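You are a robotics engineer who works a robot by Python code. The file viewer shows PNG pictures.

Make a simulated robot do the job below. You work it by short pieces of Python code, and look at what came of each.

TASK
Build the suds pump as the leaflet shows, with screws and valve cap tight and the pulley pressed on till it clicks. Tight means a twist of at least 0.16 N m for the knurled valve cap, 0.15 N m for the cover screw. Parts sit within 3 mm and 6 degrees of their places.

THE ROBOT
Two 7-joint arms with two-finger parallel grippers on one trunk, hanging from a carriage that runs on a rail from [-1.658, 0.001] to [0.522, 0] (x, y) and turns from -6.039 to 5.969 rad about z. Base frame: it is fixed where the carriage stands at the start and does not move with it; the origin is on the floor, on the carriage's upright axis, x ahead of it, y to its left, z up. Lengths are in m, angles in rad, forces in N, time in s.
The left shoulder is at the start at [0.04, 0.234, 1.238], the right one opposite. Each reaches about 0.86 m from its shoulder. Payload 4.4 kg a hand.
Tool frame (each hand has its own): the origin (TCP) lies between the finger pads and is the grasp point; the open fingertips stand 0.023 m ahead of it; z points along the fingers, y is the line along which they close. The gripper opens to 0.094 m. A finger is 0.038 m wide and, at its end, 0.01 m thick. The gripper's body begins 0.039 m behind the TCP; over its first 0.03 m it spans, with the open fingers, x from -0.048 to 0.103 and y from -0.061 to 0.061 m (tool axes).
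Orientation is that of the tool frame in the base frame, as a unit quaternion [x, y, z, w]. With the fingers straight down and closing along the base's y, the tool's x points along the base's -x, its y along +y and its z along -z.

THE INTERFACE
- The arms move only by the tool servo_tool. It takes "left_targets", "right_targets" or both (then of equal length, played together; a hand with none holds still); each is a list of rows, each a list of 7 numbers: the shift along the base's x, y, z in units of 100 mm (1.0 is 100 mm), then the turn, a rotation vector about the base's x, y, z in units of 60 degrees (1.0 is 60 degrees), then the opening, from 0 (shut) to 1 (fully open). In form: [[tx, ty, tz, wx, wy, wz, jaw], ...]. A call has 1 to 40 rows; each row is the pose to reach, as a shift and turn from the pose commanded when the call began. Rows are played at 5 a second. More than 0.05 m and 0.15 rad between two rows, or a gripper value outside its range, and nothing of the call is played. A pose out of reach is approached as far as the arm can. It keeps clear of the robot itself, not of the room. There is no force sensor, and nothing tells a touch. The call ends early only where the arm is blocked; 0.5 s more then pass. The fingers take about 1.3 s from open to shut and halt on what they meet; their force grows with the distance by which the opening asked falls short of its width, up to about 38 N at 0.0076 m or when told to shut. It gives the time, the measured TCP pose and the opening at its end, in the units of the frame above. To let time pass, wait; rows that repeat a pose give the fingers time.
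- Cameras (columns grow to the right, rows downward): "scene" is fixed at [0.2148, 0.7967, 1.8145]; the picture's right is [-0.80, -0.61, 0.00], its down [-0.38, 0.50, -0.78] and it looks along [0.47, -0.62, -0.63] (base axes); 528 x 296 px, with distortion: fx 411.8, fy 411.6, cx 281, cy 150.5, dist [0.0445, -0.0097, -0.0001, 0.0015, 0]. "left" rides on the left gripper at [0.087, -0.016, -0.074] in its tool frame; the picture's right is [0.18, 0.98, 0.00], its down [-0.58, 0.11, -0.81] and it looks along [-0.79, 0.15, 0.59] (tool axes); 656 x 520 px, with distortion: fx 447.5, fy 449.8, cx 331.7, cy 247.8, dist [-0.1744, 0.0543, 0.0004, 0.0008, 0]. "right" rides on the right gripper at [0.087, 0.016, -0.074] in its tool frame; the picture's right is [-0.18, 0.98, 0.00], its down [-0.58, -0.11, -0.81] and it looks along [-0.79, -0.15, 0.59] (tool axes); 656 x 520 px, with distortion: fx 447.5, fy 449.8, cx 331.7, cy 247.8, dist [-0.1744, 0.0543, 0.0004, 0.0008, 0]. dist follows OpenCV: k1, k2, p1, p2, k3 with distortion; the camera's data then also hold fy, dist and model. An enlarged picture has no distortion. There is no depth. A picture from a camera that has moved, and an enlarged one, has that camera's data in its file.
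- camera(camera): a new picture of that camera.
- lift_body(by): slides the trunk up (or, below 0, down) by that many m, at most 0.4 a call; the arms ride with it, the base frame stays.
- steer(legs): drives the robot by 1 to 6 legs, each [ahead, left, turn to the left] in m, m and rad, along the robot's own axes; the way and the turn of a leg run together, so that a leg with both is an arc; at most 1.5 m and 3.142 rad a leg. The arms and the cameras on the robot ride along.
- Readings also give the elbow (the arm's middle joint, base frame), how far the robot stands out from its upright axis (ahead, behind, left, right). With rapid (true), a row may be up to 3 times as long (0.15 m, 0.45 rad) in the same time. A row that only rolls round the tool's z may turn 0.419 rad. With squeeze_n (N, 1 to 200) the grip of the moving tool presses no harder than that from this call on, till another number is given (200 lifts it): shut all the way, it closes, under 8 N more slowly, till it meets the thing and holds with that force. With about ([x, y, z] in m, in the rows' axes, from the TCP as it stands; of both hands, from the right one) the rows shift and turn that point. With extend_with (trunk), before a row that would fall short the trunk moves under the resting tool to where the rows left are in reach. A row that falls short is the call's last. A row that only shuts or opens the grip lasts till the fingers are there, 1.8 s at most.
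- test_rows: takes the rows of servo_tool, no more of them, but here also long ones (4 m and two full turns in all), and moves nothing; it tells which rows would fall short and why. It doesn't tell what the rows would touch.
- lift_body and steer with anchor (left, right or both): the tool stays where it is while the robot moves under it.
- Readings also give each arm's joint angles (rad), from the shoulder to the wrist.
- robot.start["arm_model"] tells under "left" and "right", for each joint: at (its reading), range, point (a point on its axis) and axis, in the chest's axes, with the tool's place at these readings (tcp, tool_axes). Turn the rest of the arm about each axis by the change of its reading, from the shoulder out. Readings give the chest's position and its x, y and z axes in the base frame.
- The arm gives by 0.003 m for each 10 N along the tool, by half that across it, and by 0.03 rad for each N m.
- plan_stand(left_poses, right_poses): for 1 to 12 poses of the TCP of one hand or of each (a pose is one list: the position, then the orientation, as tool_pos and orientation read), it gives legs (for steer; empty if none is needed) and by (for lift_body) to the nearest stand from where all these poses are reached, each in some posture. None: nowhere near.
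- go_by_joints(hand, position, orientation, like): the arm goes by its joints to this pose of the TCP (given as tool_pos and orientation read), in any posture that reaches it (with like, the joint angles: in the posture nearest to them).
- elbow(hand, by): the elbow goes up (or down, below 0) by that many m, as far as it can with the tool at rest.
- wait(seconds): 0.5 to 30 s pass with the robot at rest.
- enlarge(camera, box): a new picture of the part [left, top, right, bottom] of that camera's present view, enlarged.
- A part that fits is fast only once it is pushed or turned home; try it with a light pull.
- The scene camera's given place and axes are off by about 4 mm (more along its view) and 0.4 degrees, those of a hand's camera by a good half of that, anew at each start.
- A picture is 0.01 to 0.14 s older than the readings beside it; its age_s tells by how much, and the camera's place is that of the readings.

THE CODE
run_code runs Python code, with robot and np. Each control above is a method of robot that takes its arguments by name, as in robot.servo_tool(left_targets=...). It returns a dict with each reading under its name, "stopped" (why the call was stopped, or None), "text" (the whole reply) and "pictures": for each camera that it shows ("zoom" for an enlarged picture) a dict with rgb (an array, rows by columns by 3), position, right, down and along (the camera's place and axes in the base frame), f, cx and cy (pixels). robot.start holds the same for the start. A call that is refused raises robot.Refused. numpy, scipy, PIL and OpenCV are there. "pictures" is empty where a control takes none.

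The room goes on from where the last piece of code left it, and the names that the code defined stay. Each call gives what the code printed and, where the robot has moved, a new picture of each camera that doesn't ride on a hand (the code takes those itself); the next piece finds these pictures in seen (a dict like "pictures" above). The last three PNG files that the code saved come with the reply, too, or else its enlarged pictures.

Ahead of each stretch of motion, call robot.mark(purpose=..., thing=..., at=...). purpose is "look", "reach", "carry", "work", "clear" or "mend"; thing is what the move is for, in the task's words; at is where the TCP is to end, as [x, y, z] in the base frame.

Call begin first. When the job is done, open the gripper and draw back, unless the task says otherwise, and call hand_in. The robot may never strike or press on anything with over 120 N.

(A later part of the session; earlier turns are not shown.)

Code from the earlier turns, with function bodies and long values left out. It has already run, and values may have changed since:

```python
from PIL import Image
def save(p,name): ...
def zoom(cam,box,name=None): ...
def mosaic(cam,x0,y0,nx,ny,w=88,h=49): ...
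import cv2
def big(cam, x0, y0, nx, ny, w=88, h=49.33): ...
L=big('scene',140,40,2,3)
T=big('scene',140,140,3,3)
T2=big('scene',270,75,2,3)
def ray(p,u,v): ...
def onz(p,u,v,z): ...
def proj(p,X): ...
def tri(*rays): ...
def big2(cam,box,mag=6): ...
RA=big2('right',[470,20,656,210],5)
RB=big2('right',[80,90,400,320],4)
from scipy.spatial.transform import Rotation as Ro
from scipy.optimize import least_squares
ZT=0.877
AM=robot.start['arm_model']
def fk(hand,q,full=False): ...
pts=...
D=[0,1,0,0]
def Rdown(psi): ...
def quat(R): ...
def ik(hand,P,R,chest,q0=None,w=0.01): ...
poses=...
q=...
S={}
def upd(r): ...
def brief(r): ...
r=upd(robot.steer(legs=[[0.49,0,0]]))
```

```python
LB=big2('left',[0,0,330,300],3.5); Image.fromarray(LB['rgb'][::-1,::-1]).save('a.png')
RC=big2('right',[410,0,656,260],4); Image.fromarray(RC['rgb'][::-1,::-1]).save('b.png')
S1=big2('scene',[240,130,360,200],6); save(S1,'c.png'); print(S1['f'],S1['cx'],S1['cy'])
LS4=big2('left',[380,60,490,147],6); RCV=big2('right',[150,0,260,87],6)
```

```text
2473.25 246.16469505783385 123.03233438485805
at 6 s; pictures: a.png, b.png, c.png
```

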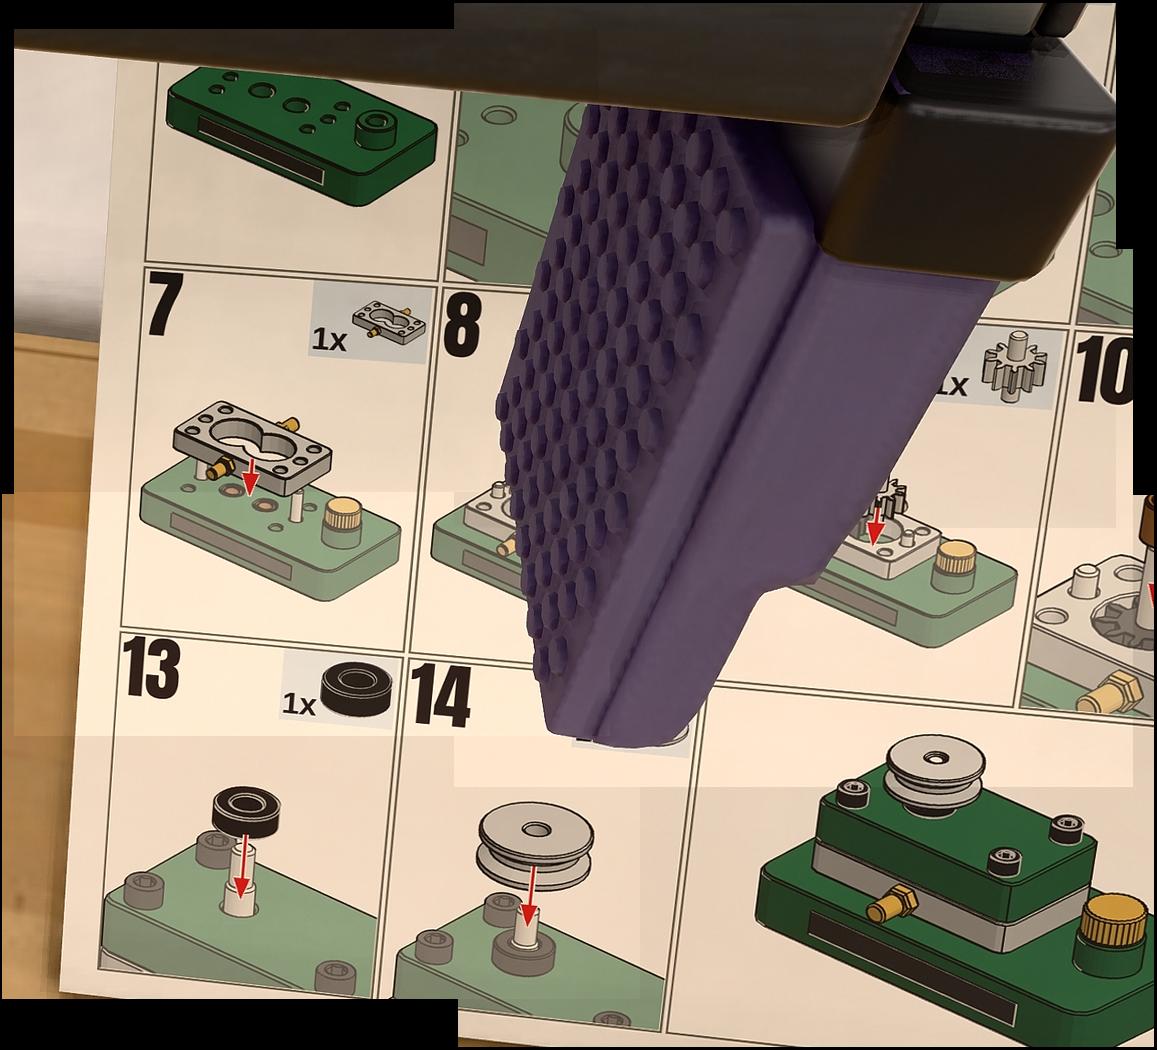

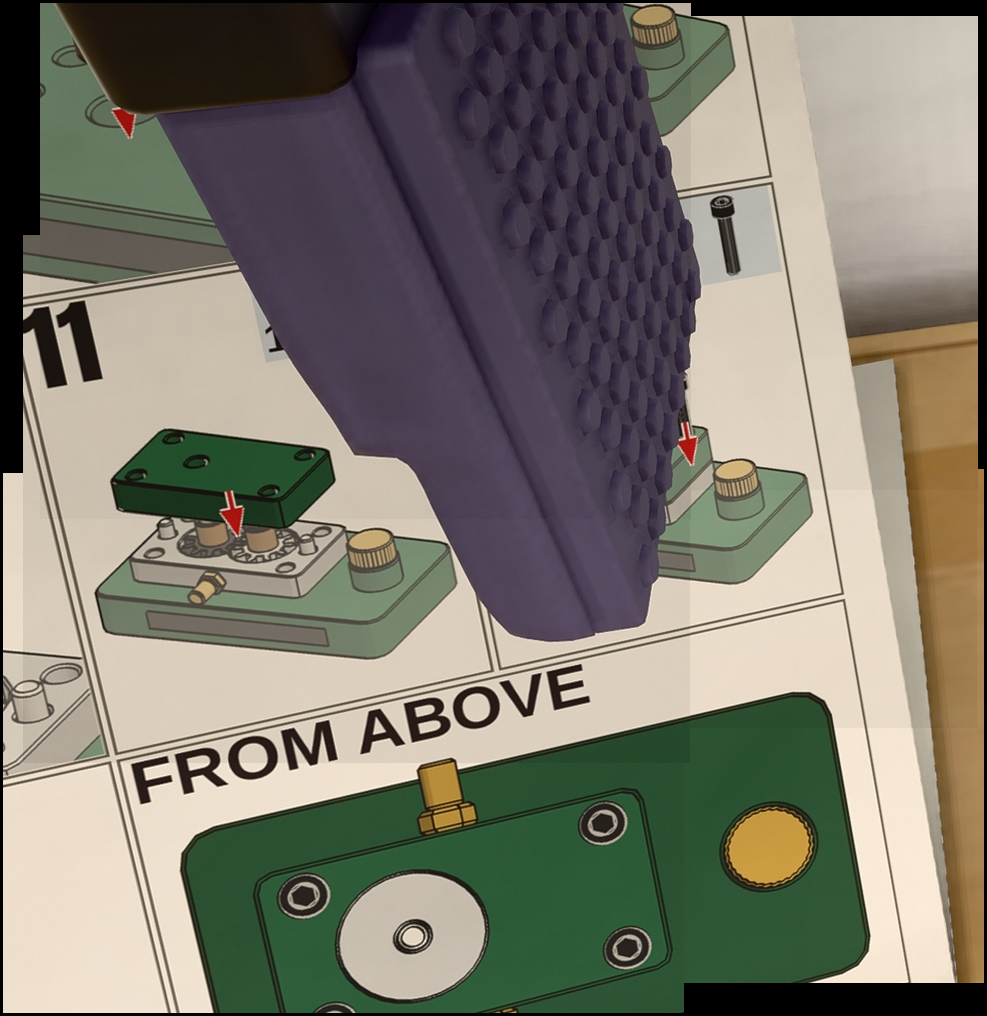

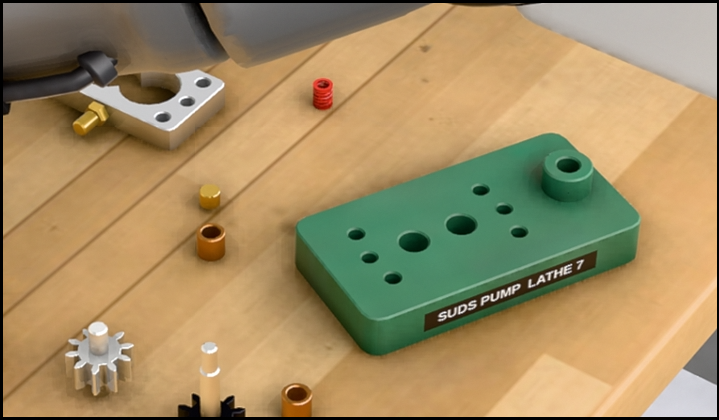

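```python
import pickle,time
from scipy.spatial.transform import Slerp
def camR(p): 
    R=np.stack([p['right'],p['down'],p['along']],1); U,_,V=np.linalg.svd(R); return U@V
def nommount(h):
    s=-1 if h=='left' else 1
    al=np.array([-0.7924,-s*0.1490,0.5916]); al/=np.linalg.norm(al)
    ri=np.array([al[1],-al[0],0]); ri/=np.linalg.norm(ri); dn=np.cross(al,ri)
    return np.stack([ri,dn,al],1),np.array([0.0873,s*0.0165,-0.0743])
MNT={h:nommount(h) for h in('left','right')}
def toolfrom(p,h):
    Rm,tm=MNT[h]; R=camR(p)@Rm.T; return np.array(p['position'])-R@tm,R
def tool(h):
    return toolfrom(robot.camera(camera=h)['pictures'][h],h)
def psi_of(R): return float(np.degrees(np.arctan2(-R[1,0],-R[0,0])))
def tilt_of(R): return np.degrees(R[:2,2])
CMD={}
for h in('left','right'):
    P,R=tool(h); CMD[h]=[P,R,1.0]; print(h,P,psi_of(R),tilt_of(R))
def path(h,wps,v=0.04,w=0.13,rnd=0.03,ease=True):
    # wps: list of (pos, R or psi or None, width in m or None); smooth path -> list of (P,R,jaw)
    P=[CMD[h][0]];Rs=[CMD[h][1]];J=[CMD[h][2]]
    for p,r,j in wps:
        P.append(P[-1] if p is None else np.array(p,float)); Rs.append(Rs[-1] if r is None else (Rdown(r) if np.isscalar(r) else r)); J.append(J[-1] if j is None else min(1,j/0.094))
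    P=np.array(P); n=len(P)
    cost=[max(np.linalg.norm(P[i+1]-P[i])/v,np.linalg.norm(Ro.from_matrix(Rs[i+1]@Rs[i].T).as_rotvec())/w,1e-3) for i in range(n-1)]
    s=np.r_[0,np.cumsum(cost)]; tot=s[-1]; sl=Slerp(s,Ro.from_matrix(Rs))
    def pos(t):
        p=np.array([np.interp(t,s,P[:,k]) for k in range(3)])
        for i in range(1,n-1):
            d=min(rnd/v,cost[i-1]/2,cost[i]/2)
            if abs(t-s[i])<d:
                a=P[i]+(P[i-1]-P[i])*d/cost[i-1]; b=P[i]+(P[i+1]-P[i])*d/cost[i]; u=(t-s[i]+d)/(2*d)
                p=(1-u)**2*a+2*u*(1-u)*P[i]+u*u*b
        return p
    N=max(1,int(np.ceil(tot+(1.3 if ease and tot>0.6 else 0))))
    wt=np.ones(N)
    if ease and N>=3: wt[0]=0.5; wt[-1]=0.35
    if ease and N>=5: wt[-2]=0.85
    ts=np.cumsum(wt)/wt.sum()*tot; ts[-1]=tot
    return [(pos(t),sl(min(t,tot)).as_matrix(),float(np.interp(t,s,J))) for t in ts]
def torows(h,seq):
    P0,R0,_=CMD[h]
    return [[*map(float,(p-P0)*10),*map(float,Ro.from_matrix(R@R0.T).as_rotvec()/(np.pi/3)),float(np.clip(j,0,1))] for p,R,j in seq]
def play(left=None,right=None,test=False,quiet=False,**kw):
    seqs={h:list(s) for h,s in(('left',left),('right',right)) if s}
    N=max(len(s) for s in seqs.values())
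    for s in seqs.values(): s+= [s[-1]]*(N-len(s))
    if test:
        print(robot.test_rows(**{h+'_targets':torows(h,s[:40]) for h,s in seqs.items()})['text']); return
    for i in range(0,N,40):
        r=upd(robot.servo_tool(**{h+'_targets':torows(h,s[i:i+40]) for h,s in seqs.items()},**kw))
        for h,s in seqs.items(): CMD[h]=list(s[i:i+40][-1])
        if r.get('stopped'): print('STOPPED',r['text']); raise RuntimeError('stopped')
    for h in seqs:
        P,R=tool(h)
        if not quiet: print(h,'t',r['clock'],'at',P,'err mm',np.round((P-CMD[h][0])*1000,2),'psi %.2f'%psi_of(R),'tilt',np.round(tilt_of(R),2),'w',r[h+'_gripper_width'],'q',r[h+'_joint angles'])
    return r
robot.mark(purpose='reach',thing='valve piston',at=[0.885,-0.05,0.902])
sq=path('right',[((0.86,-0.13,1.03),-10,0.05)])
play(right=sq,test=True)
r=play(right=sq); print(r['text'])
p=robot.camera(camera='right')['pictures']['right']; save(p,'r.png')
```

```text
left [0.9955 0.1567 1.1653] -0.09538706229588889 [-0.0481  0.0439]
right [ 1.0316 -0.3169  1.1634] -0.00197036624876956 [-0.0513 -0.0733]
every row is in reach
right t 8.9 at [ 0.8596 -0.1288  1.0305] err mm [-0.45  1.22  0.47] psi -9.98 tilt [-0.13  0.08] w 0.0544 q [0.707, 0.646, -1.264, 2.086, 0.867, -1.66, 1.471]
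clock: 8.9
left_tool_pos: [0.9964, 0.1563, 1.1663]
left_orientation: [0.0, 1.0, 0.0, 0.0]
left_gripper_width: 0.094
left_joint angles: [1.1, 0.632, -1.199, 1.836, 1.225, -1.738, 1.103]
left_elbow: [0.8218, 0.4281, 1.2824]
right_tool_pos: [0.8598, -0.1289, 1.0318]
right_orientation: [0.088, 0.996, 0.001, -0.002]
right_gripper_width: 0.0544
right_joint angles: [0.707, 0.646, -1.264, 2.086, 0.867, -1.66, 1.471]
right_elbow: [0.7453, -0.4367, 1.1833]
right joints allow a turn about the tool's z of: [1.92, -5.061]
trunk travel left (down, up): [-0.555, 0.215]
robot x, y, heading: [0.4952, 0.0001, 0.0]
stands out: [0.553, 0.094, 0.508, 0.51]
chest position: [0.4975, 0.0004, 1.4196]
chest axes: [[1.0, -0.0014, 0.0], [0.0014, 1.0, 0.0], [0.0, 0.0, 1.0]]
at 9 s; pictures: scene, r.png
```

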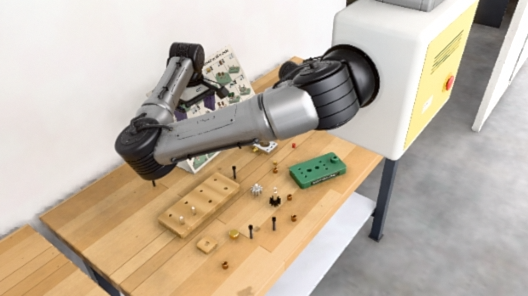

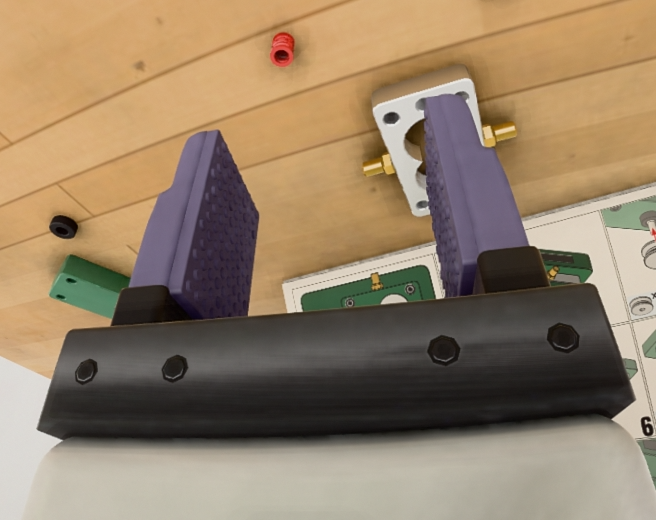

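```python
for i in range(3):
    print(tool('left')[0],tool('right')[0])
def look(cam,X,mag=6,half=None):
    p=robot.camera(camera=cam)['pictures'][cam]
    W,H=(528,296) if cam=='scene' else (656,520)
    X=np.atleast_2d(X); uv=np.atleast_2d(proj(p,X))
    if half is None: 
        c=uv.mean(0); w,h=W/mag,H/mag
        x=float(np.clip(c[0]-w/2,0,W-w-1e-3)); y=float(np.clip(c[1]-h/2,0,H-h-1e-3))
        q=zoom(cam,[x,y,x+w,y+h])
    else:
        a=np.maximum(uv.min(0)-half,0); b=np.minimum(uv.max(0)+half,[W,H])
        q=big2(cam,[a[0],a[1],b[0],b[1]],mag)
    q=dict(q); q['cam']=cam; q['clock']=S['clock']; return q
V1s=look('right',[0.8866,-0.1627,0.89]); save(V1s,'a.png'); print({k:v for k,v in V1s.items() if k!='rgb'})
V1r=big2('right',[350,50,530,230],5); V1r['cam']='right'; save(V1r,'b.png')
V1c=big2('right',[35,200,145,320],5); V1c['cam']='right'
```

```text
[0.9992 0.1561 1.1676] [ 0.8596 -0.1288  1.0305]
[0.9992 0.1561 1.1676] [ 0.8596 -0.1288  1.0305]
[0.9992 0.1561 1.1676] [ 0.8596 -0.1288  1.0305]
{'position': array([ 0.7766, -0.0975,  1.105 ]), 'right': array([0.3523, 0.9359, 0.0005]), 'down': array([ 0.5555, -0.2095,  0.8048]), 'along': array([ 0.7532, -0.2833, -0.5936]), 'f': 2408.2, 'cx': 569.2, 'cy': 1303.5, 'age_s': 0.074, 'cam': 'right', 'clock': 8.9}
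at 9 s; pictures: a.png, b.png
```

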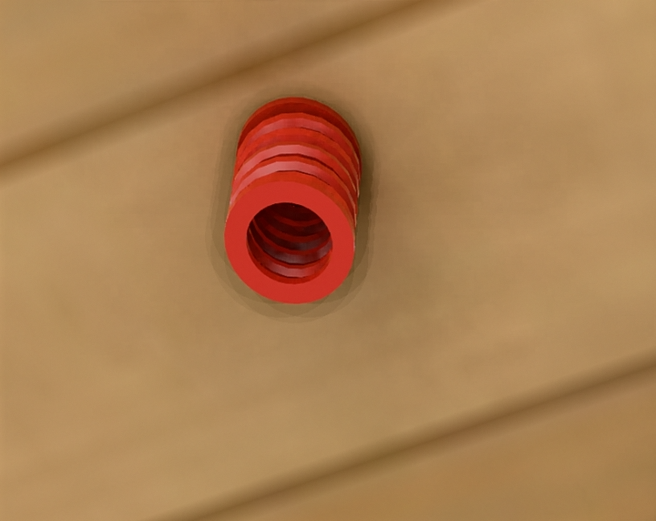

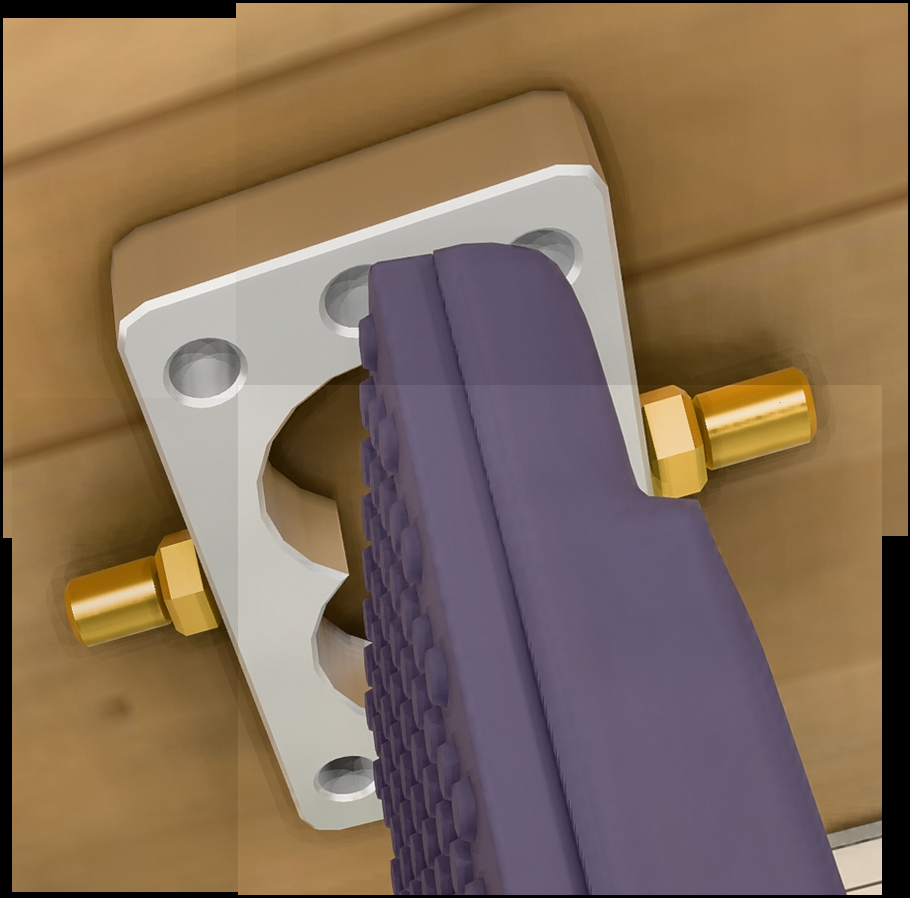

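```python
LS4b=big2('left',[380,60,490,147],6)
g=lambda p: cv2.cvtColor(p['rgb'],cv2.COLOR_RGB2GRAY).astype(np.float32)
print(LS4['rgb'].shape,LS4b['rgb'].shape)
print(cv2.phaseCorrelate(g(LS4),g(LS4b)))
X=np.array([1.13,0.274,0.90]); print(proj(LS4b,X)-proj(LS4,X))
for k in('position','right','down','along'): print(LS4[k],LS4b[k])
Image.fromarray(np.hstack([LS4['rgb'],LS4b['rgb']])).save('a.png')
```

```text
(522, 660, 3) (522, 660, 3)
((1.9771488507513482, -7.735973173103389), 0.739285607776197)
[  9.9882 -26.6491]
[0.9082 0.1403 1.2397] [0.9119 0.1397 1.242 ]
[-0.1832  0.9831  0.0009] [-0.1835  0.983   0.0006]
[0.5822 0.1077 0.8059] [0.5822 0.1082 0.8058]
[ 0.7921  0.1481 -0.5922] [ 0.7921  0.1482 -0.5923]
at 9 s; pictures: a.png
```

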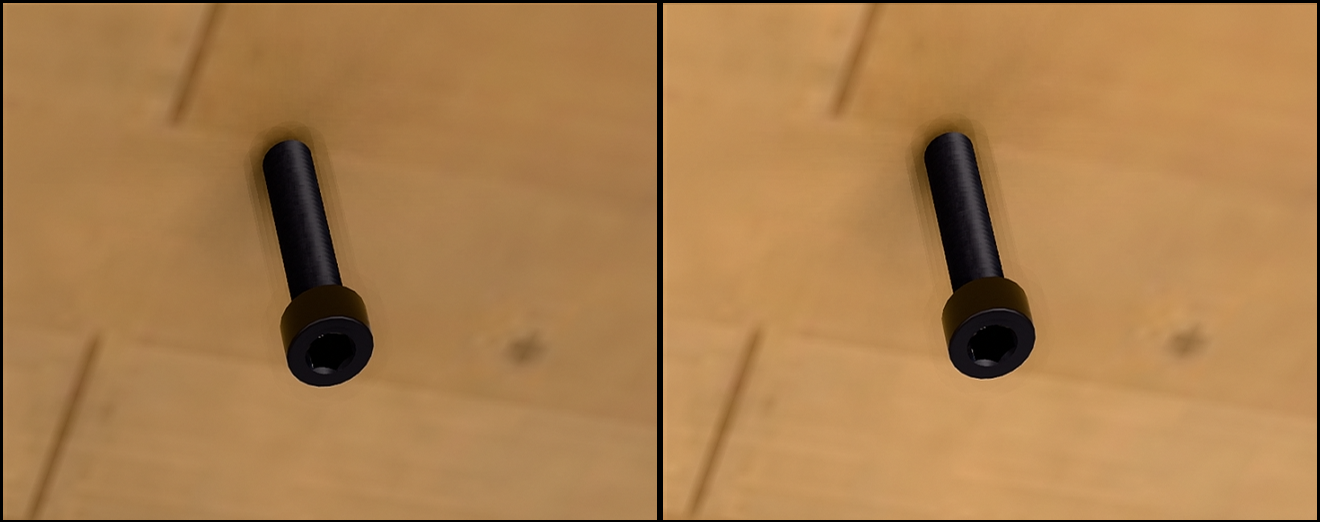

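```python
def intool(p,h,M=None):
    Rm,tm=(M or MNT)[h]; q=dict(p); q.update(position=tm,right=Rm[:,0],down=Rm[:,1],along=Rm[:,2]); return q
def rect(p,O,ex,ey,nx,ny):
    gx,gy=np.meshgrid(np.arange(nx),np.arange(ny))
    X=np.array(O)+gx.reshape(-1,1)*np.array(ex)+gy.reshape(-1,1)*np.array(ey)
    uv=proj(p,X).astype(np.float32)
    return cv2.remap(p['rgb'],uv[:,0].reshape(ny,nx),uv[:,1].reshape(ny,nx),cv2.INTER_CUBIC)
FL1=big2('left',[0,65,185,290],5); FL2=big2('left',[455,125,645,345],5)
ims=[]
for p,y in((FL1,-0.047),(FL2,0.047)):
    im=rect(intool(p,'left'),[-0.025,y,-0.03],[1/14000,0,0],[0,0,1/14000],700,840)
    im=np.clip(im.astype(float)*2.2,0,255).astype(np.uint8); ims.append(im)
Image.fromarray(np.hstack(ims)).save('a.png')
Image.fromarray(np.clip(FL1['rgb']*1.8,0,255).astype(np.uint8)).save('b.png');Image.fromarray(np.clip(FL2['rgb']*1.8,0,255).astype(np.uint8)).save('c.png')
```

```text
at 9 s; pictures: a.png, b.png, c.png
```

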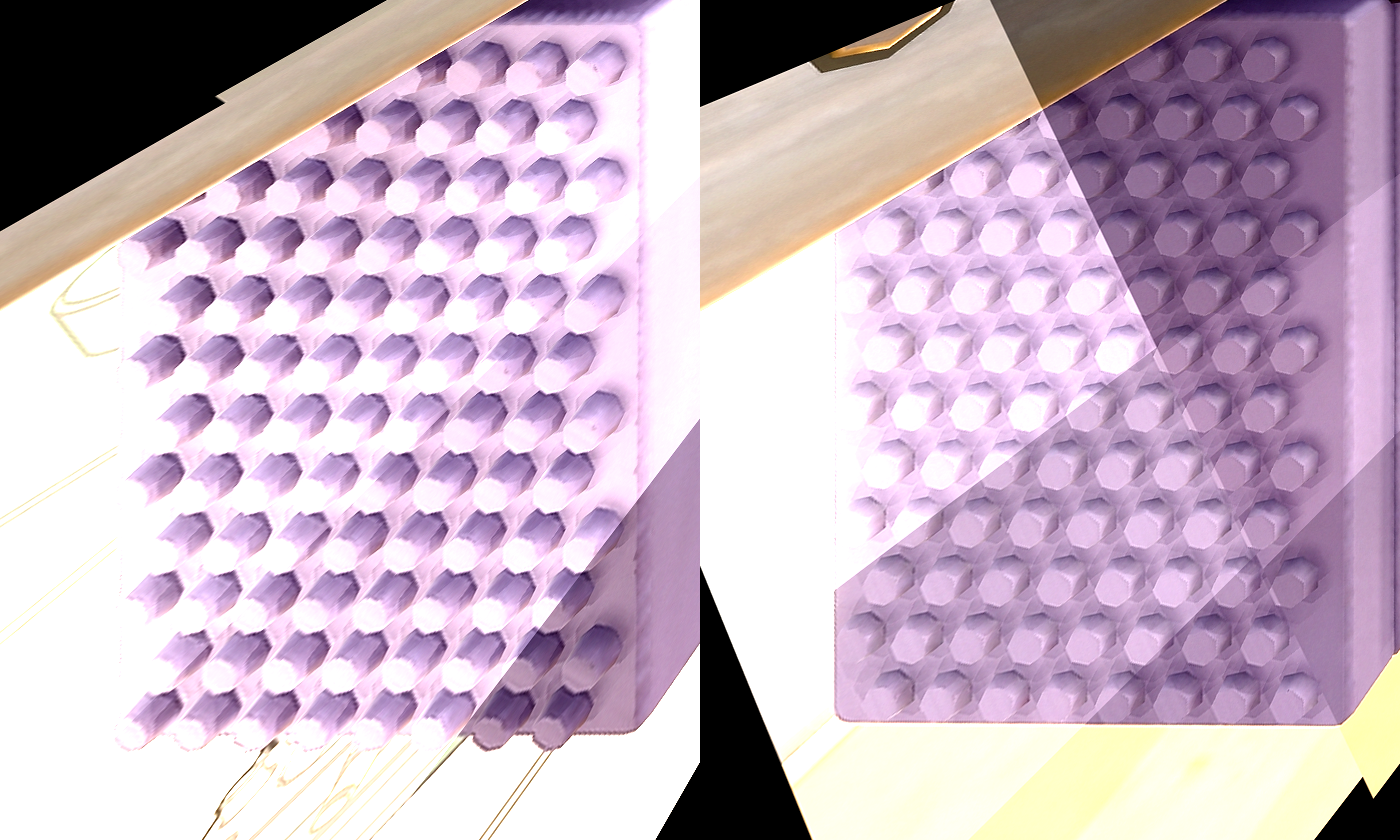

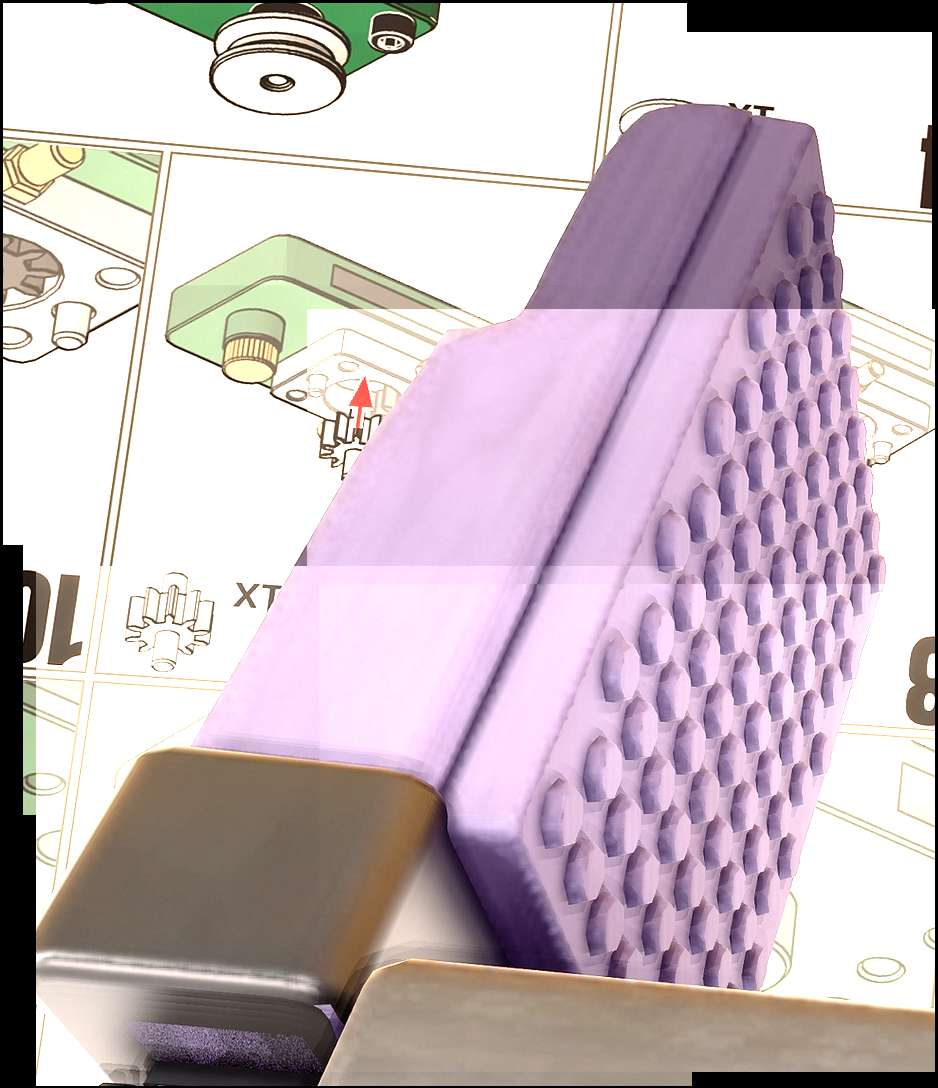

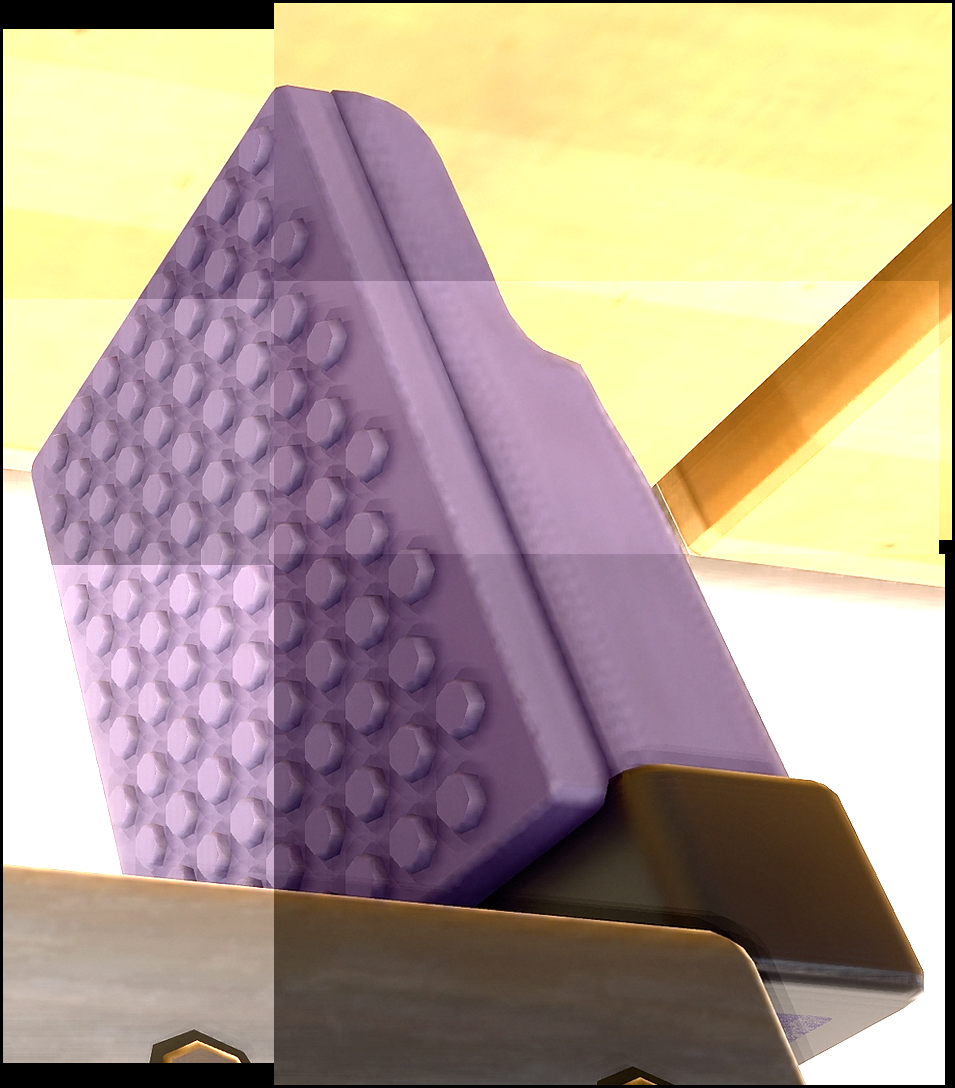

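```python
from scipy.ndimage import gaussian_filter, map_coordinates
RES=14000.
def padimg(p,h,y,M=None):
    return rect(intool(p,h,M),[-0.025,y,-0.03],[1/RES,0,0],[0,0,1/RES],700,840)
def dimples(p,h,y,guess,M=None,r=17.5,win=9):
    im=padimg(p,h,y,M); g=np.log(im.astype(float).sum(2)+5); g=gaussian_filter(g,1.0)
    gy,gx=np.gradient(g); th=np.linspace(0,2*np.pi,64,endpoint=False); c,s=np.cos(th),np.sin(th)
    out=[]
    for (i,j,u,v) in guess:
        du,dv=np.meshgrid(np.arange(-win,win+.1,.5),np.arange(-win,win+.1,.5))
        U=u+du[...,None]+r*c; V=v+dv[...,None]+r*s
        sc=np.sqrt(np.abs(map_coordinates(gx,[V,U],order=1)*c+map_coordinates(gy,[V,U],order=1)*s)).mean(-1)
        k=np.unravel_index(sc.argmax(),sc.shape); out.append((i,j,u+du[k],v+dv[k],sc.max()))
    return np.array(out),im
# rows j=0 (tip) .. ; columns i=0..7 from far side (-x)
gN=[(i,j,133+59*i+(30 if j%2 else 0),730-59*j) for j in range(0,11) for i in range(8) if j<7 or i>(j-6)*1.6]
gF=[(i,j,188+58*i-(29 if j%2 else 0),695-57.7*j) for j in range(0,11) for i in range(8) if j<7 or i>(j-6)*1.6]
dN,imN=dimples(FL1,'left',-0.047,gN); dF,imF=dimples(FL2,'left',0.047,gF)
def drawd(d,im):
    im=np.clip(im*1.5,0,255).astype(np.uint8).copy()
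    for i,j,u,v,s in d: cv2.circle(im,(int(u*16),int(v*16)),int(17.5*16),(0,255,0),1,cv2.LINE_AA,4)
    return im
Image.fromarray(np.hstack([drawd(dN,imN),drawd(dF,imF)])).save('a.png')
```

```text
at 9 s; pictures: a.png
```

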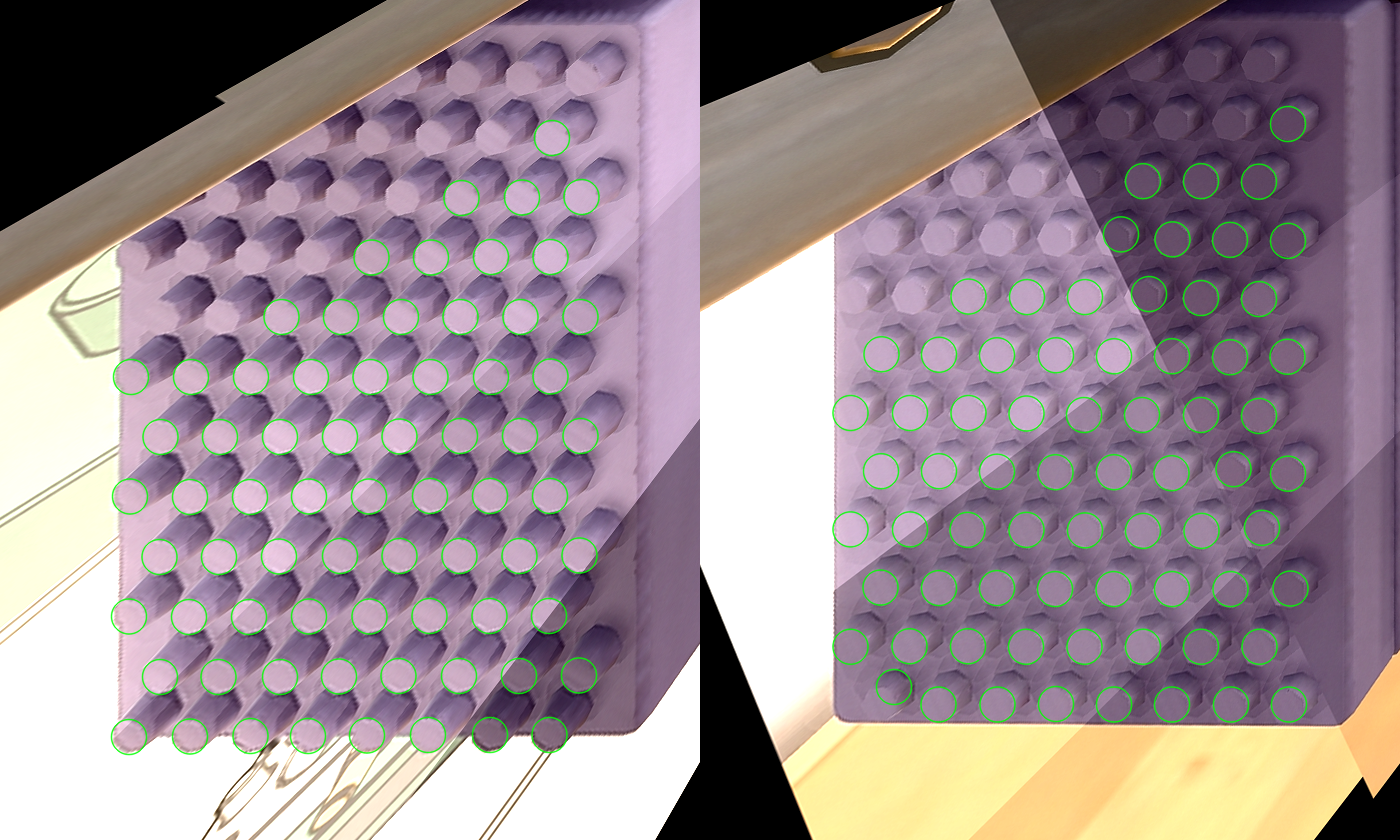

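```python
def dobs(p,h,y,d,M=None):
    X=np.stack([-0.025+d[:,2]/RES,np.full(len(d),y),-0.03+d[:,3]/RES],1)
    uv=proj(intool(p,h,M),X); return dict(h=h,y=y,i=d[:,0],j=d[:,1],n=(uv-[p['cx'],p['cy']])/p['f'])
def mount_from(h,x):
    Rm,tm=MNT[h]; return Ro.from_rotvec(x[:3]).as_matrix()@Rm, tm+x[3:6]
def dres(o,Mh,px,pz,z0,dy,x0):
    s=np.sign(o['y']); off=np.where(o['j']%2==0,1,-1)*s*0.25
    X=np.stack([(o['i']-3.5+off)*px+s*x0,np.full(len(off),o['y']+s*dy),z0-o['j']*pz],1)
    c=(X-Mh[1])@Mh[0]; return ((c[:,:2]/c[:,2:]-o['n'])*2400).ravel()
oL=[dobs(FL1,'left',-0.047,dN),dobs(FL2,'left',0.047,dF)]
def f(x): return np.concatenate([dres(o,mount_from('left',x),0.0042,x[6],0.0205,x[7],x[8]) for o in oL])
s=least_squares(f,np.r_[np.zeros(6),0.0042,0,0],loss='soft_l1',f_scale=0.3,x_scale=1e-3); print(s.x*1000,np.median(np.abs(s.fun)))
# right hand now at its present opening
r=robot.test_rows(right_targets=[[0,0,0,0,0,0,0.5]]); print(r.keys())
FR1=big2('right',[110,120,270,330],5); FR2=big2('right',[415,85,560,310],5)
ims=[np.clip(padimg(p,'right',y)*1.5,0,255).astype(np.uint8) for p,y in((FR1,-0.025),(RB,-0.047),(RA,0.047),(RC,0.047))]
Image.fromarray(np.vstack([np.hstack(ims[:2]),np.hstack(ims[2:])])).save('a.png')
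```

```text
[ 1.3266  1.8666  2.0376 -1.3668 -0.1261 -0.6375  4.1909 -0.0451 -0.4445] 0.23358108024531532
dict_keys(['stopped', 'text', 'every row is in reach', 'pictures'])
at 9 s; pictures: scene, a.png
```

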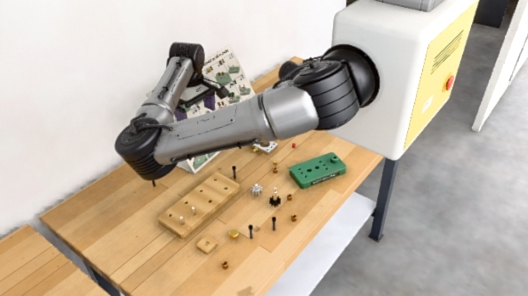

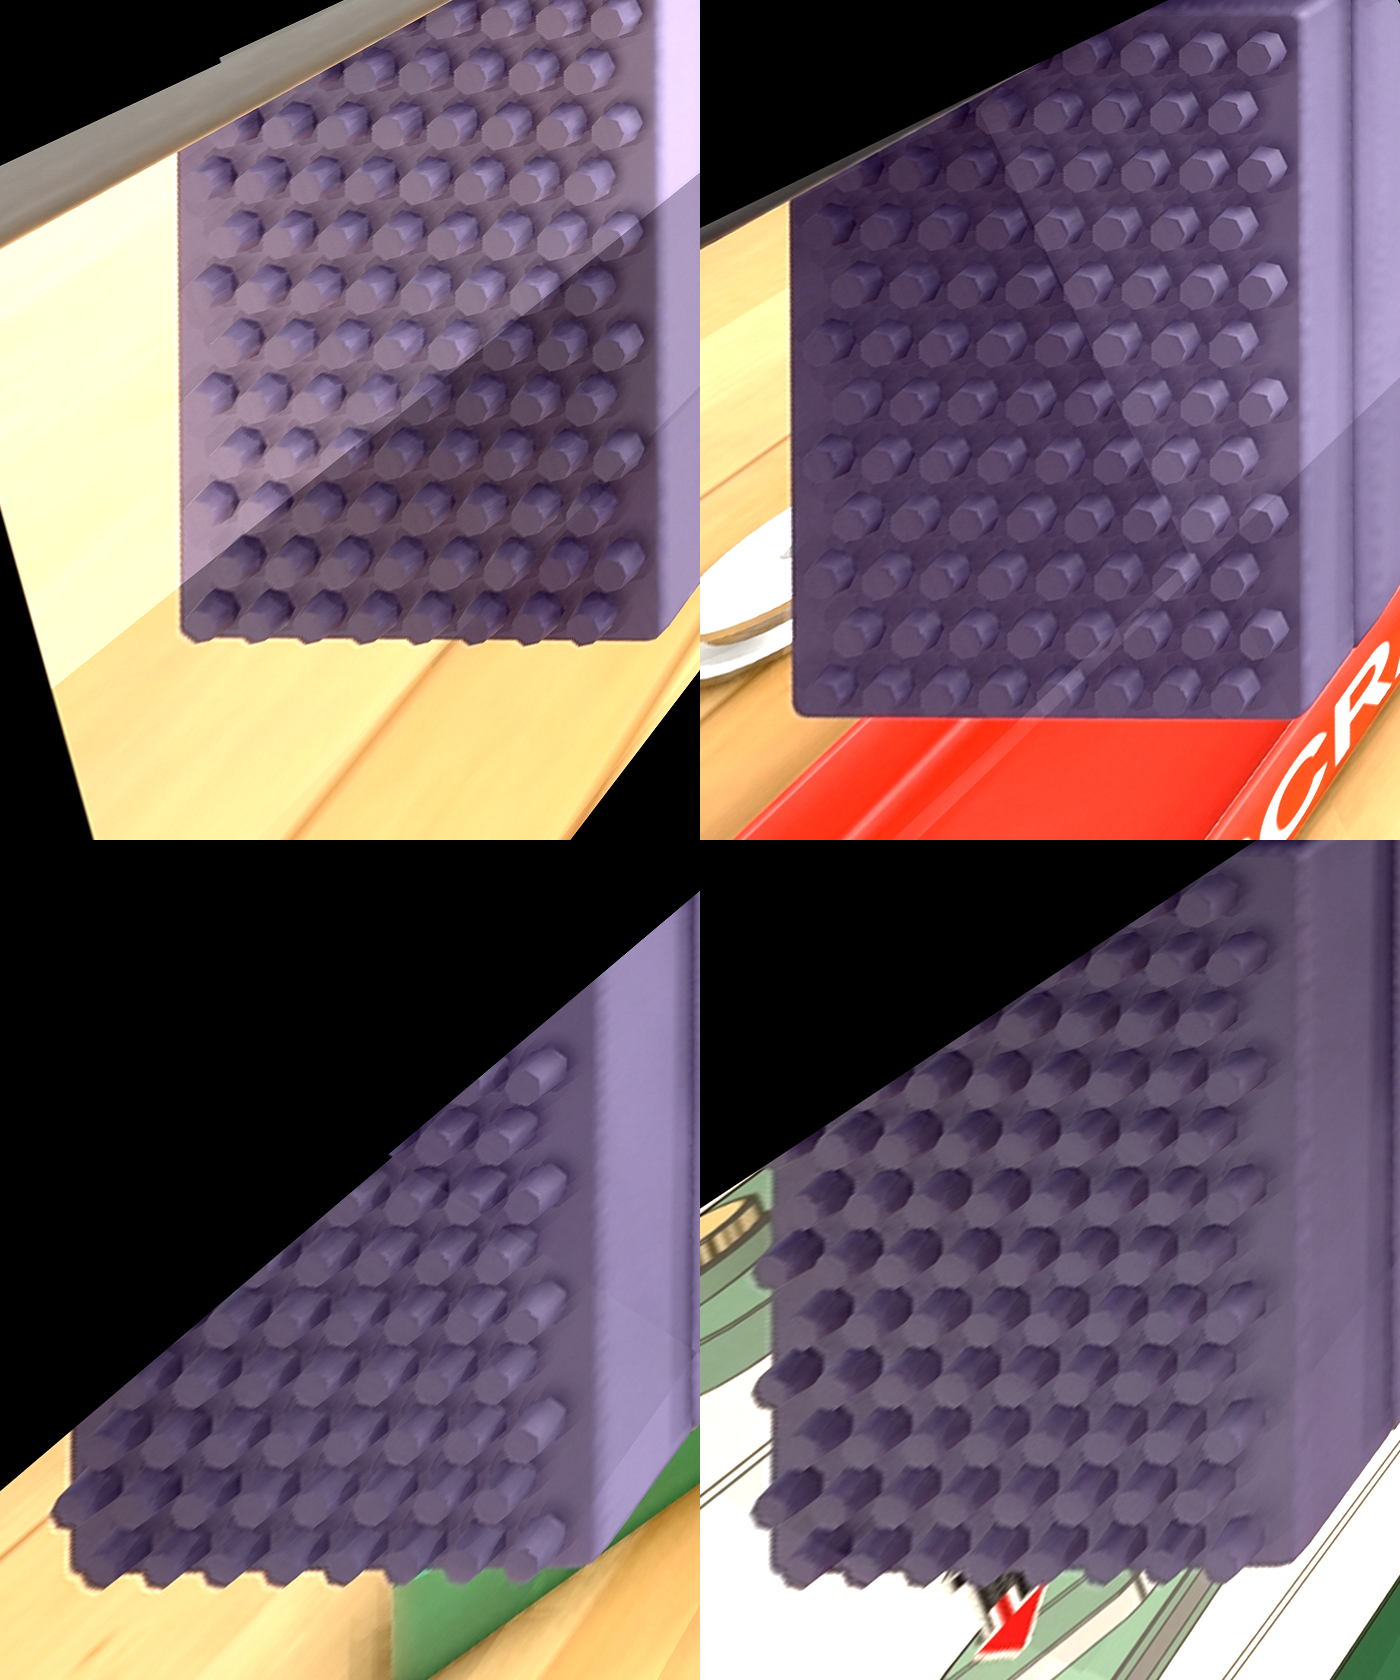

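```python
gRB=[(i,j,121+58.1*i+(29 if j%2 else 0),697-58.0*j) for j in range(0,11) for i in range(8) if j<7 or i>(j-6)*1.6]
gRC=[(i,j,100+59.5*i-(30 if j%2 else 0),730-59.5*j) for j in range(0,11) for i in range(8) if j<7 or i>(j-6)*1.6]
d1,i1=dimples(RB,'right',-0.047,gRB); d2,i2=dimples(RC,'right',0.047,gRC)
Image.fromarray(np.hstack([drawd(d1,i1),drawd(d2,i2)])).save('a.png')
oR=[dobs(RB,'right',-0.047,d1),dobs(RC,'right',0.047,d2)]
def f(x): return np.concatenate([dres(o,mount_from('right',x),0.0042,x[6],0.0205,x[7],x[8]) for o in oR])
s2=least_squares(f,np.r_[np.zeros(6),0.0042,0,0],loss='soft_l1',f_scale=0.3,x_scale=1e-3); print(s2.x*1000,np.median(np.abs(s2.fun)))
def f(x): return np.concatenate([dres(o,mount_from('left',x[:6]),x[12],x[12],0.0205,0,x[13]) for o in oL]+[dres(o,mount_from('right',x[6:12]),x[12],x[12],0.0205,0,x[13]) for o in oR])
s3=least_squares(f,np.r_[np.zeros(12),0.0042,0],loss='cauchy',f_scale=0.3,x_scale=1e-3); print(s3.x*1000,np.median(np.abs(s3.fun)))
TM={'left':mount_from('left',s3.x[:6]),'right':mount_from('right',s3.x[6:12])}
ims=[np.clip(padimg(p,h,y,TM)*1.5,0,255).astype(np.uint8) for p,h,y in((FL2,'left',0.0476),(RB,'right',-0.0476))]
for im in ims:
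    for x in(-0.018,0.018): cv2.line(im,(int((x+.025)*RES),0),(int((x+.025)*RES),839),(255,0,0),1)
    cv2.line(im,(0,int(0.053*RES)),(699,int(0.053*RES)),(255,0,0),1)
Image.fromarray(np.hstack(ims)).save('b.png')
```

```text
[-2.2417 -1.3212 -4.4824  2.2597 -0.2085 -0.0897  4.1988 -0.0191 -0.4466] 0.1732955427119376
[ 1.2369  2.9512  2.0715 -1.37   -0.1473 -0.8417 -2.2505 -1.3358 -4.4589  2.2943 -0.2006 -0.1241  4.1998 -0.4487] 0.1946178358111339
at 9 s; pictures: a.png, b.png
```

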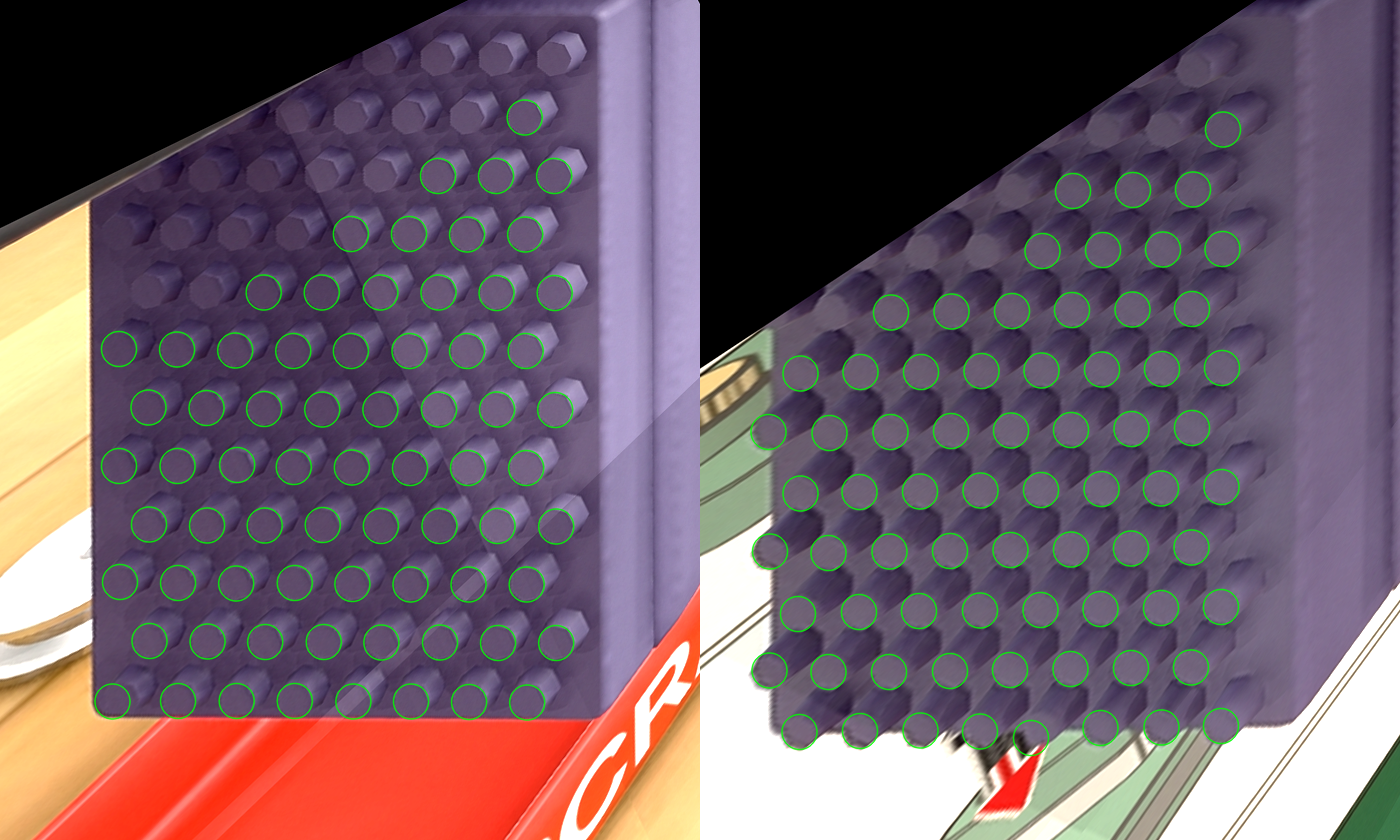

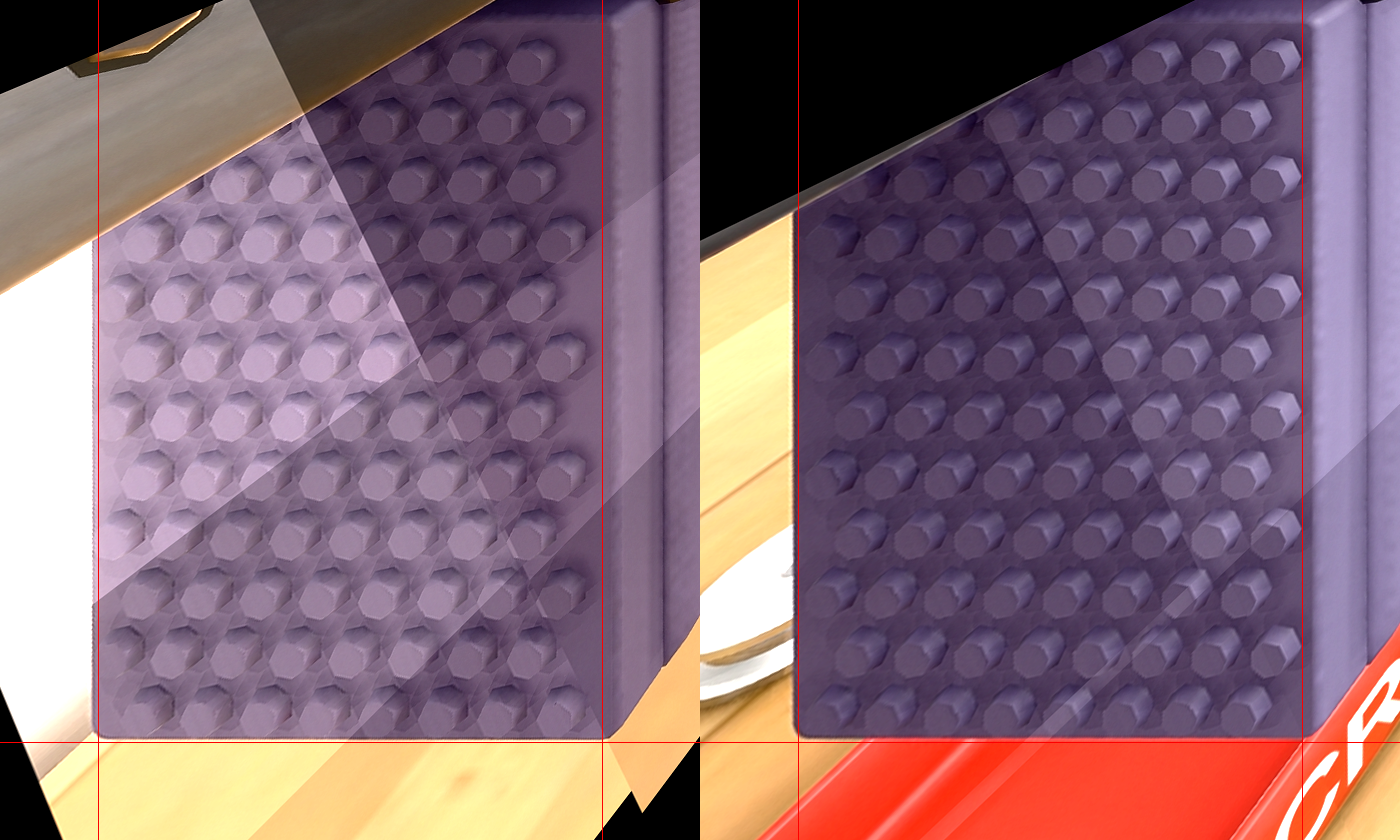

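```python
def fix(p,h):
    P,R=toolfrom(p,h); Rm,tm=TM[h]; Rc=R@Rm; q=dict(p)
    q.update(position=P+R@tm,right=Rc[:,0],down=Rc[:,1],along=Rc[:,2],toolP=P,toolR=R,cam=h); return q
def snap(h):
    p=robot.camera(camera=h)['pictures'][h]
    return p if h=='scene' else fix(p,h)
def lookf(h,X,half=None,mag=6):
    q=look(h,X,mag,half); return q if h=='scene' else fix(q,h)
V1s,V1r,V1c=[fix(p,'right') for p in(V1s,V1r,V1c)]
V1all=fix(big2('right',[20,0,640,320],3),'right')
r=play(right=path('right',[((0.882,-0.049,0.955),-26,0.03)]))
V2=lookf('right',[[0.885,-0.05,0.885],[0.8586,-0.0186,0.885]],half=45); save(V2,'a.png')
p=snap('right'); save(p,'r.png')
```

```text
right t 10.9 at [ 0.8823 -0.0494  0.9534] err mm [ 0.33 -0.45 -1.64] psi -26.09 tilt [0.07 0.13] w 0.0296 q [0.623, 0.391, -1.271, 1.763, 0.707, -1.59, 1.679]
at 11 s; pictures: scene, a.png, r.png
```

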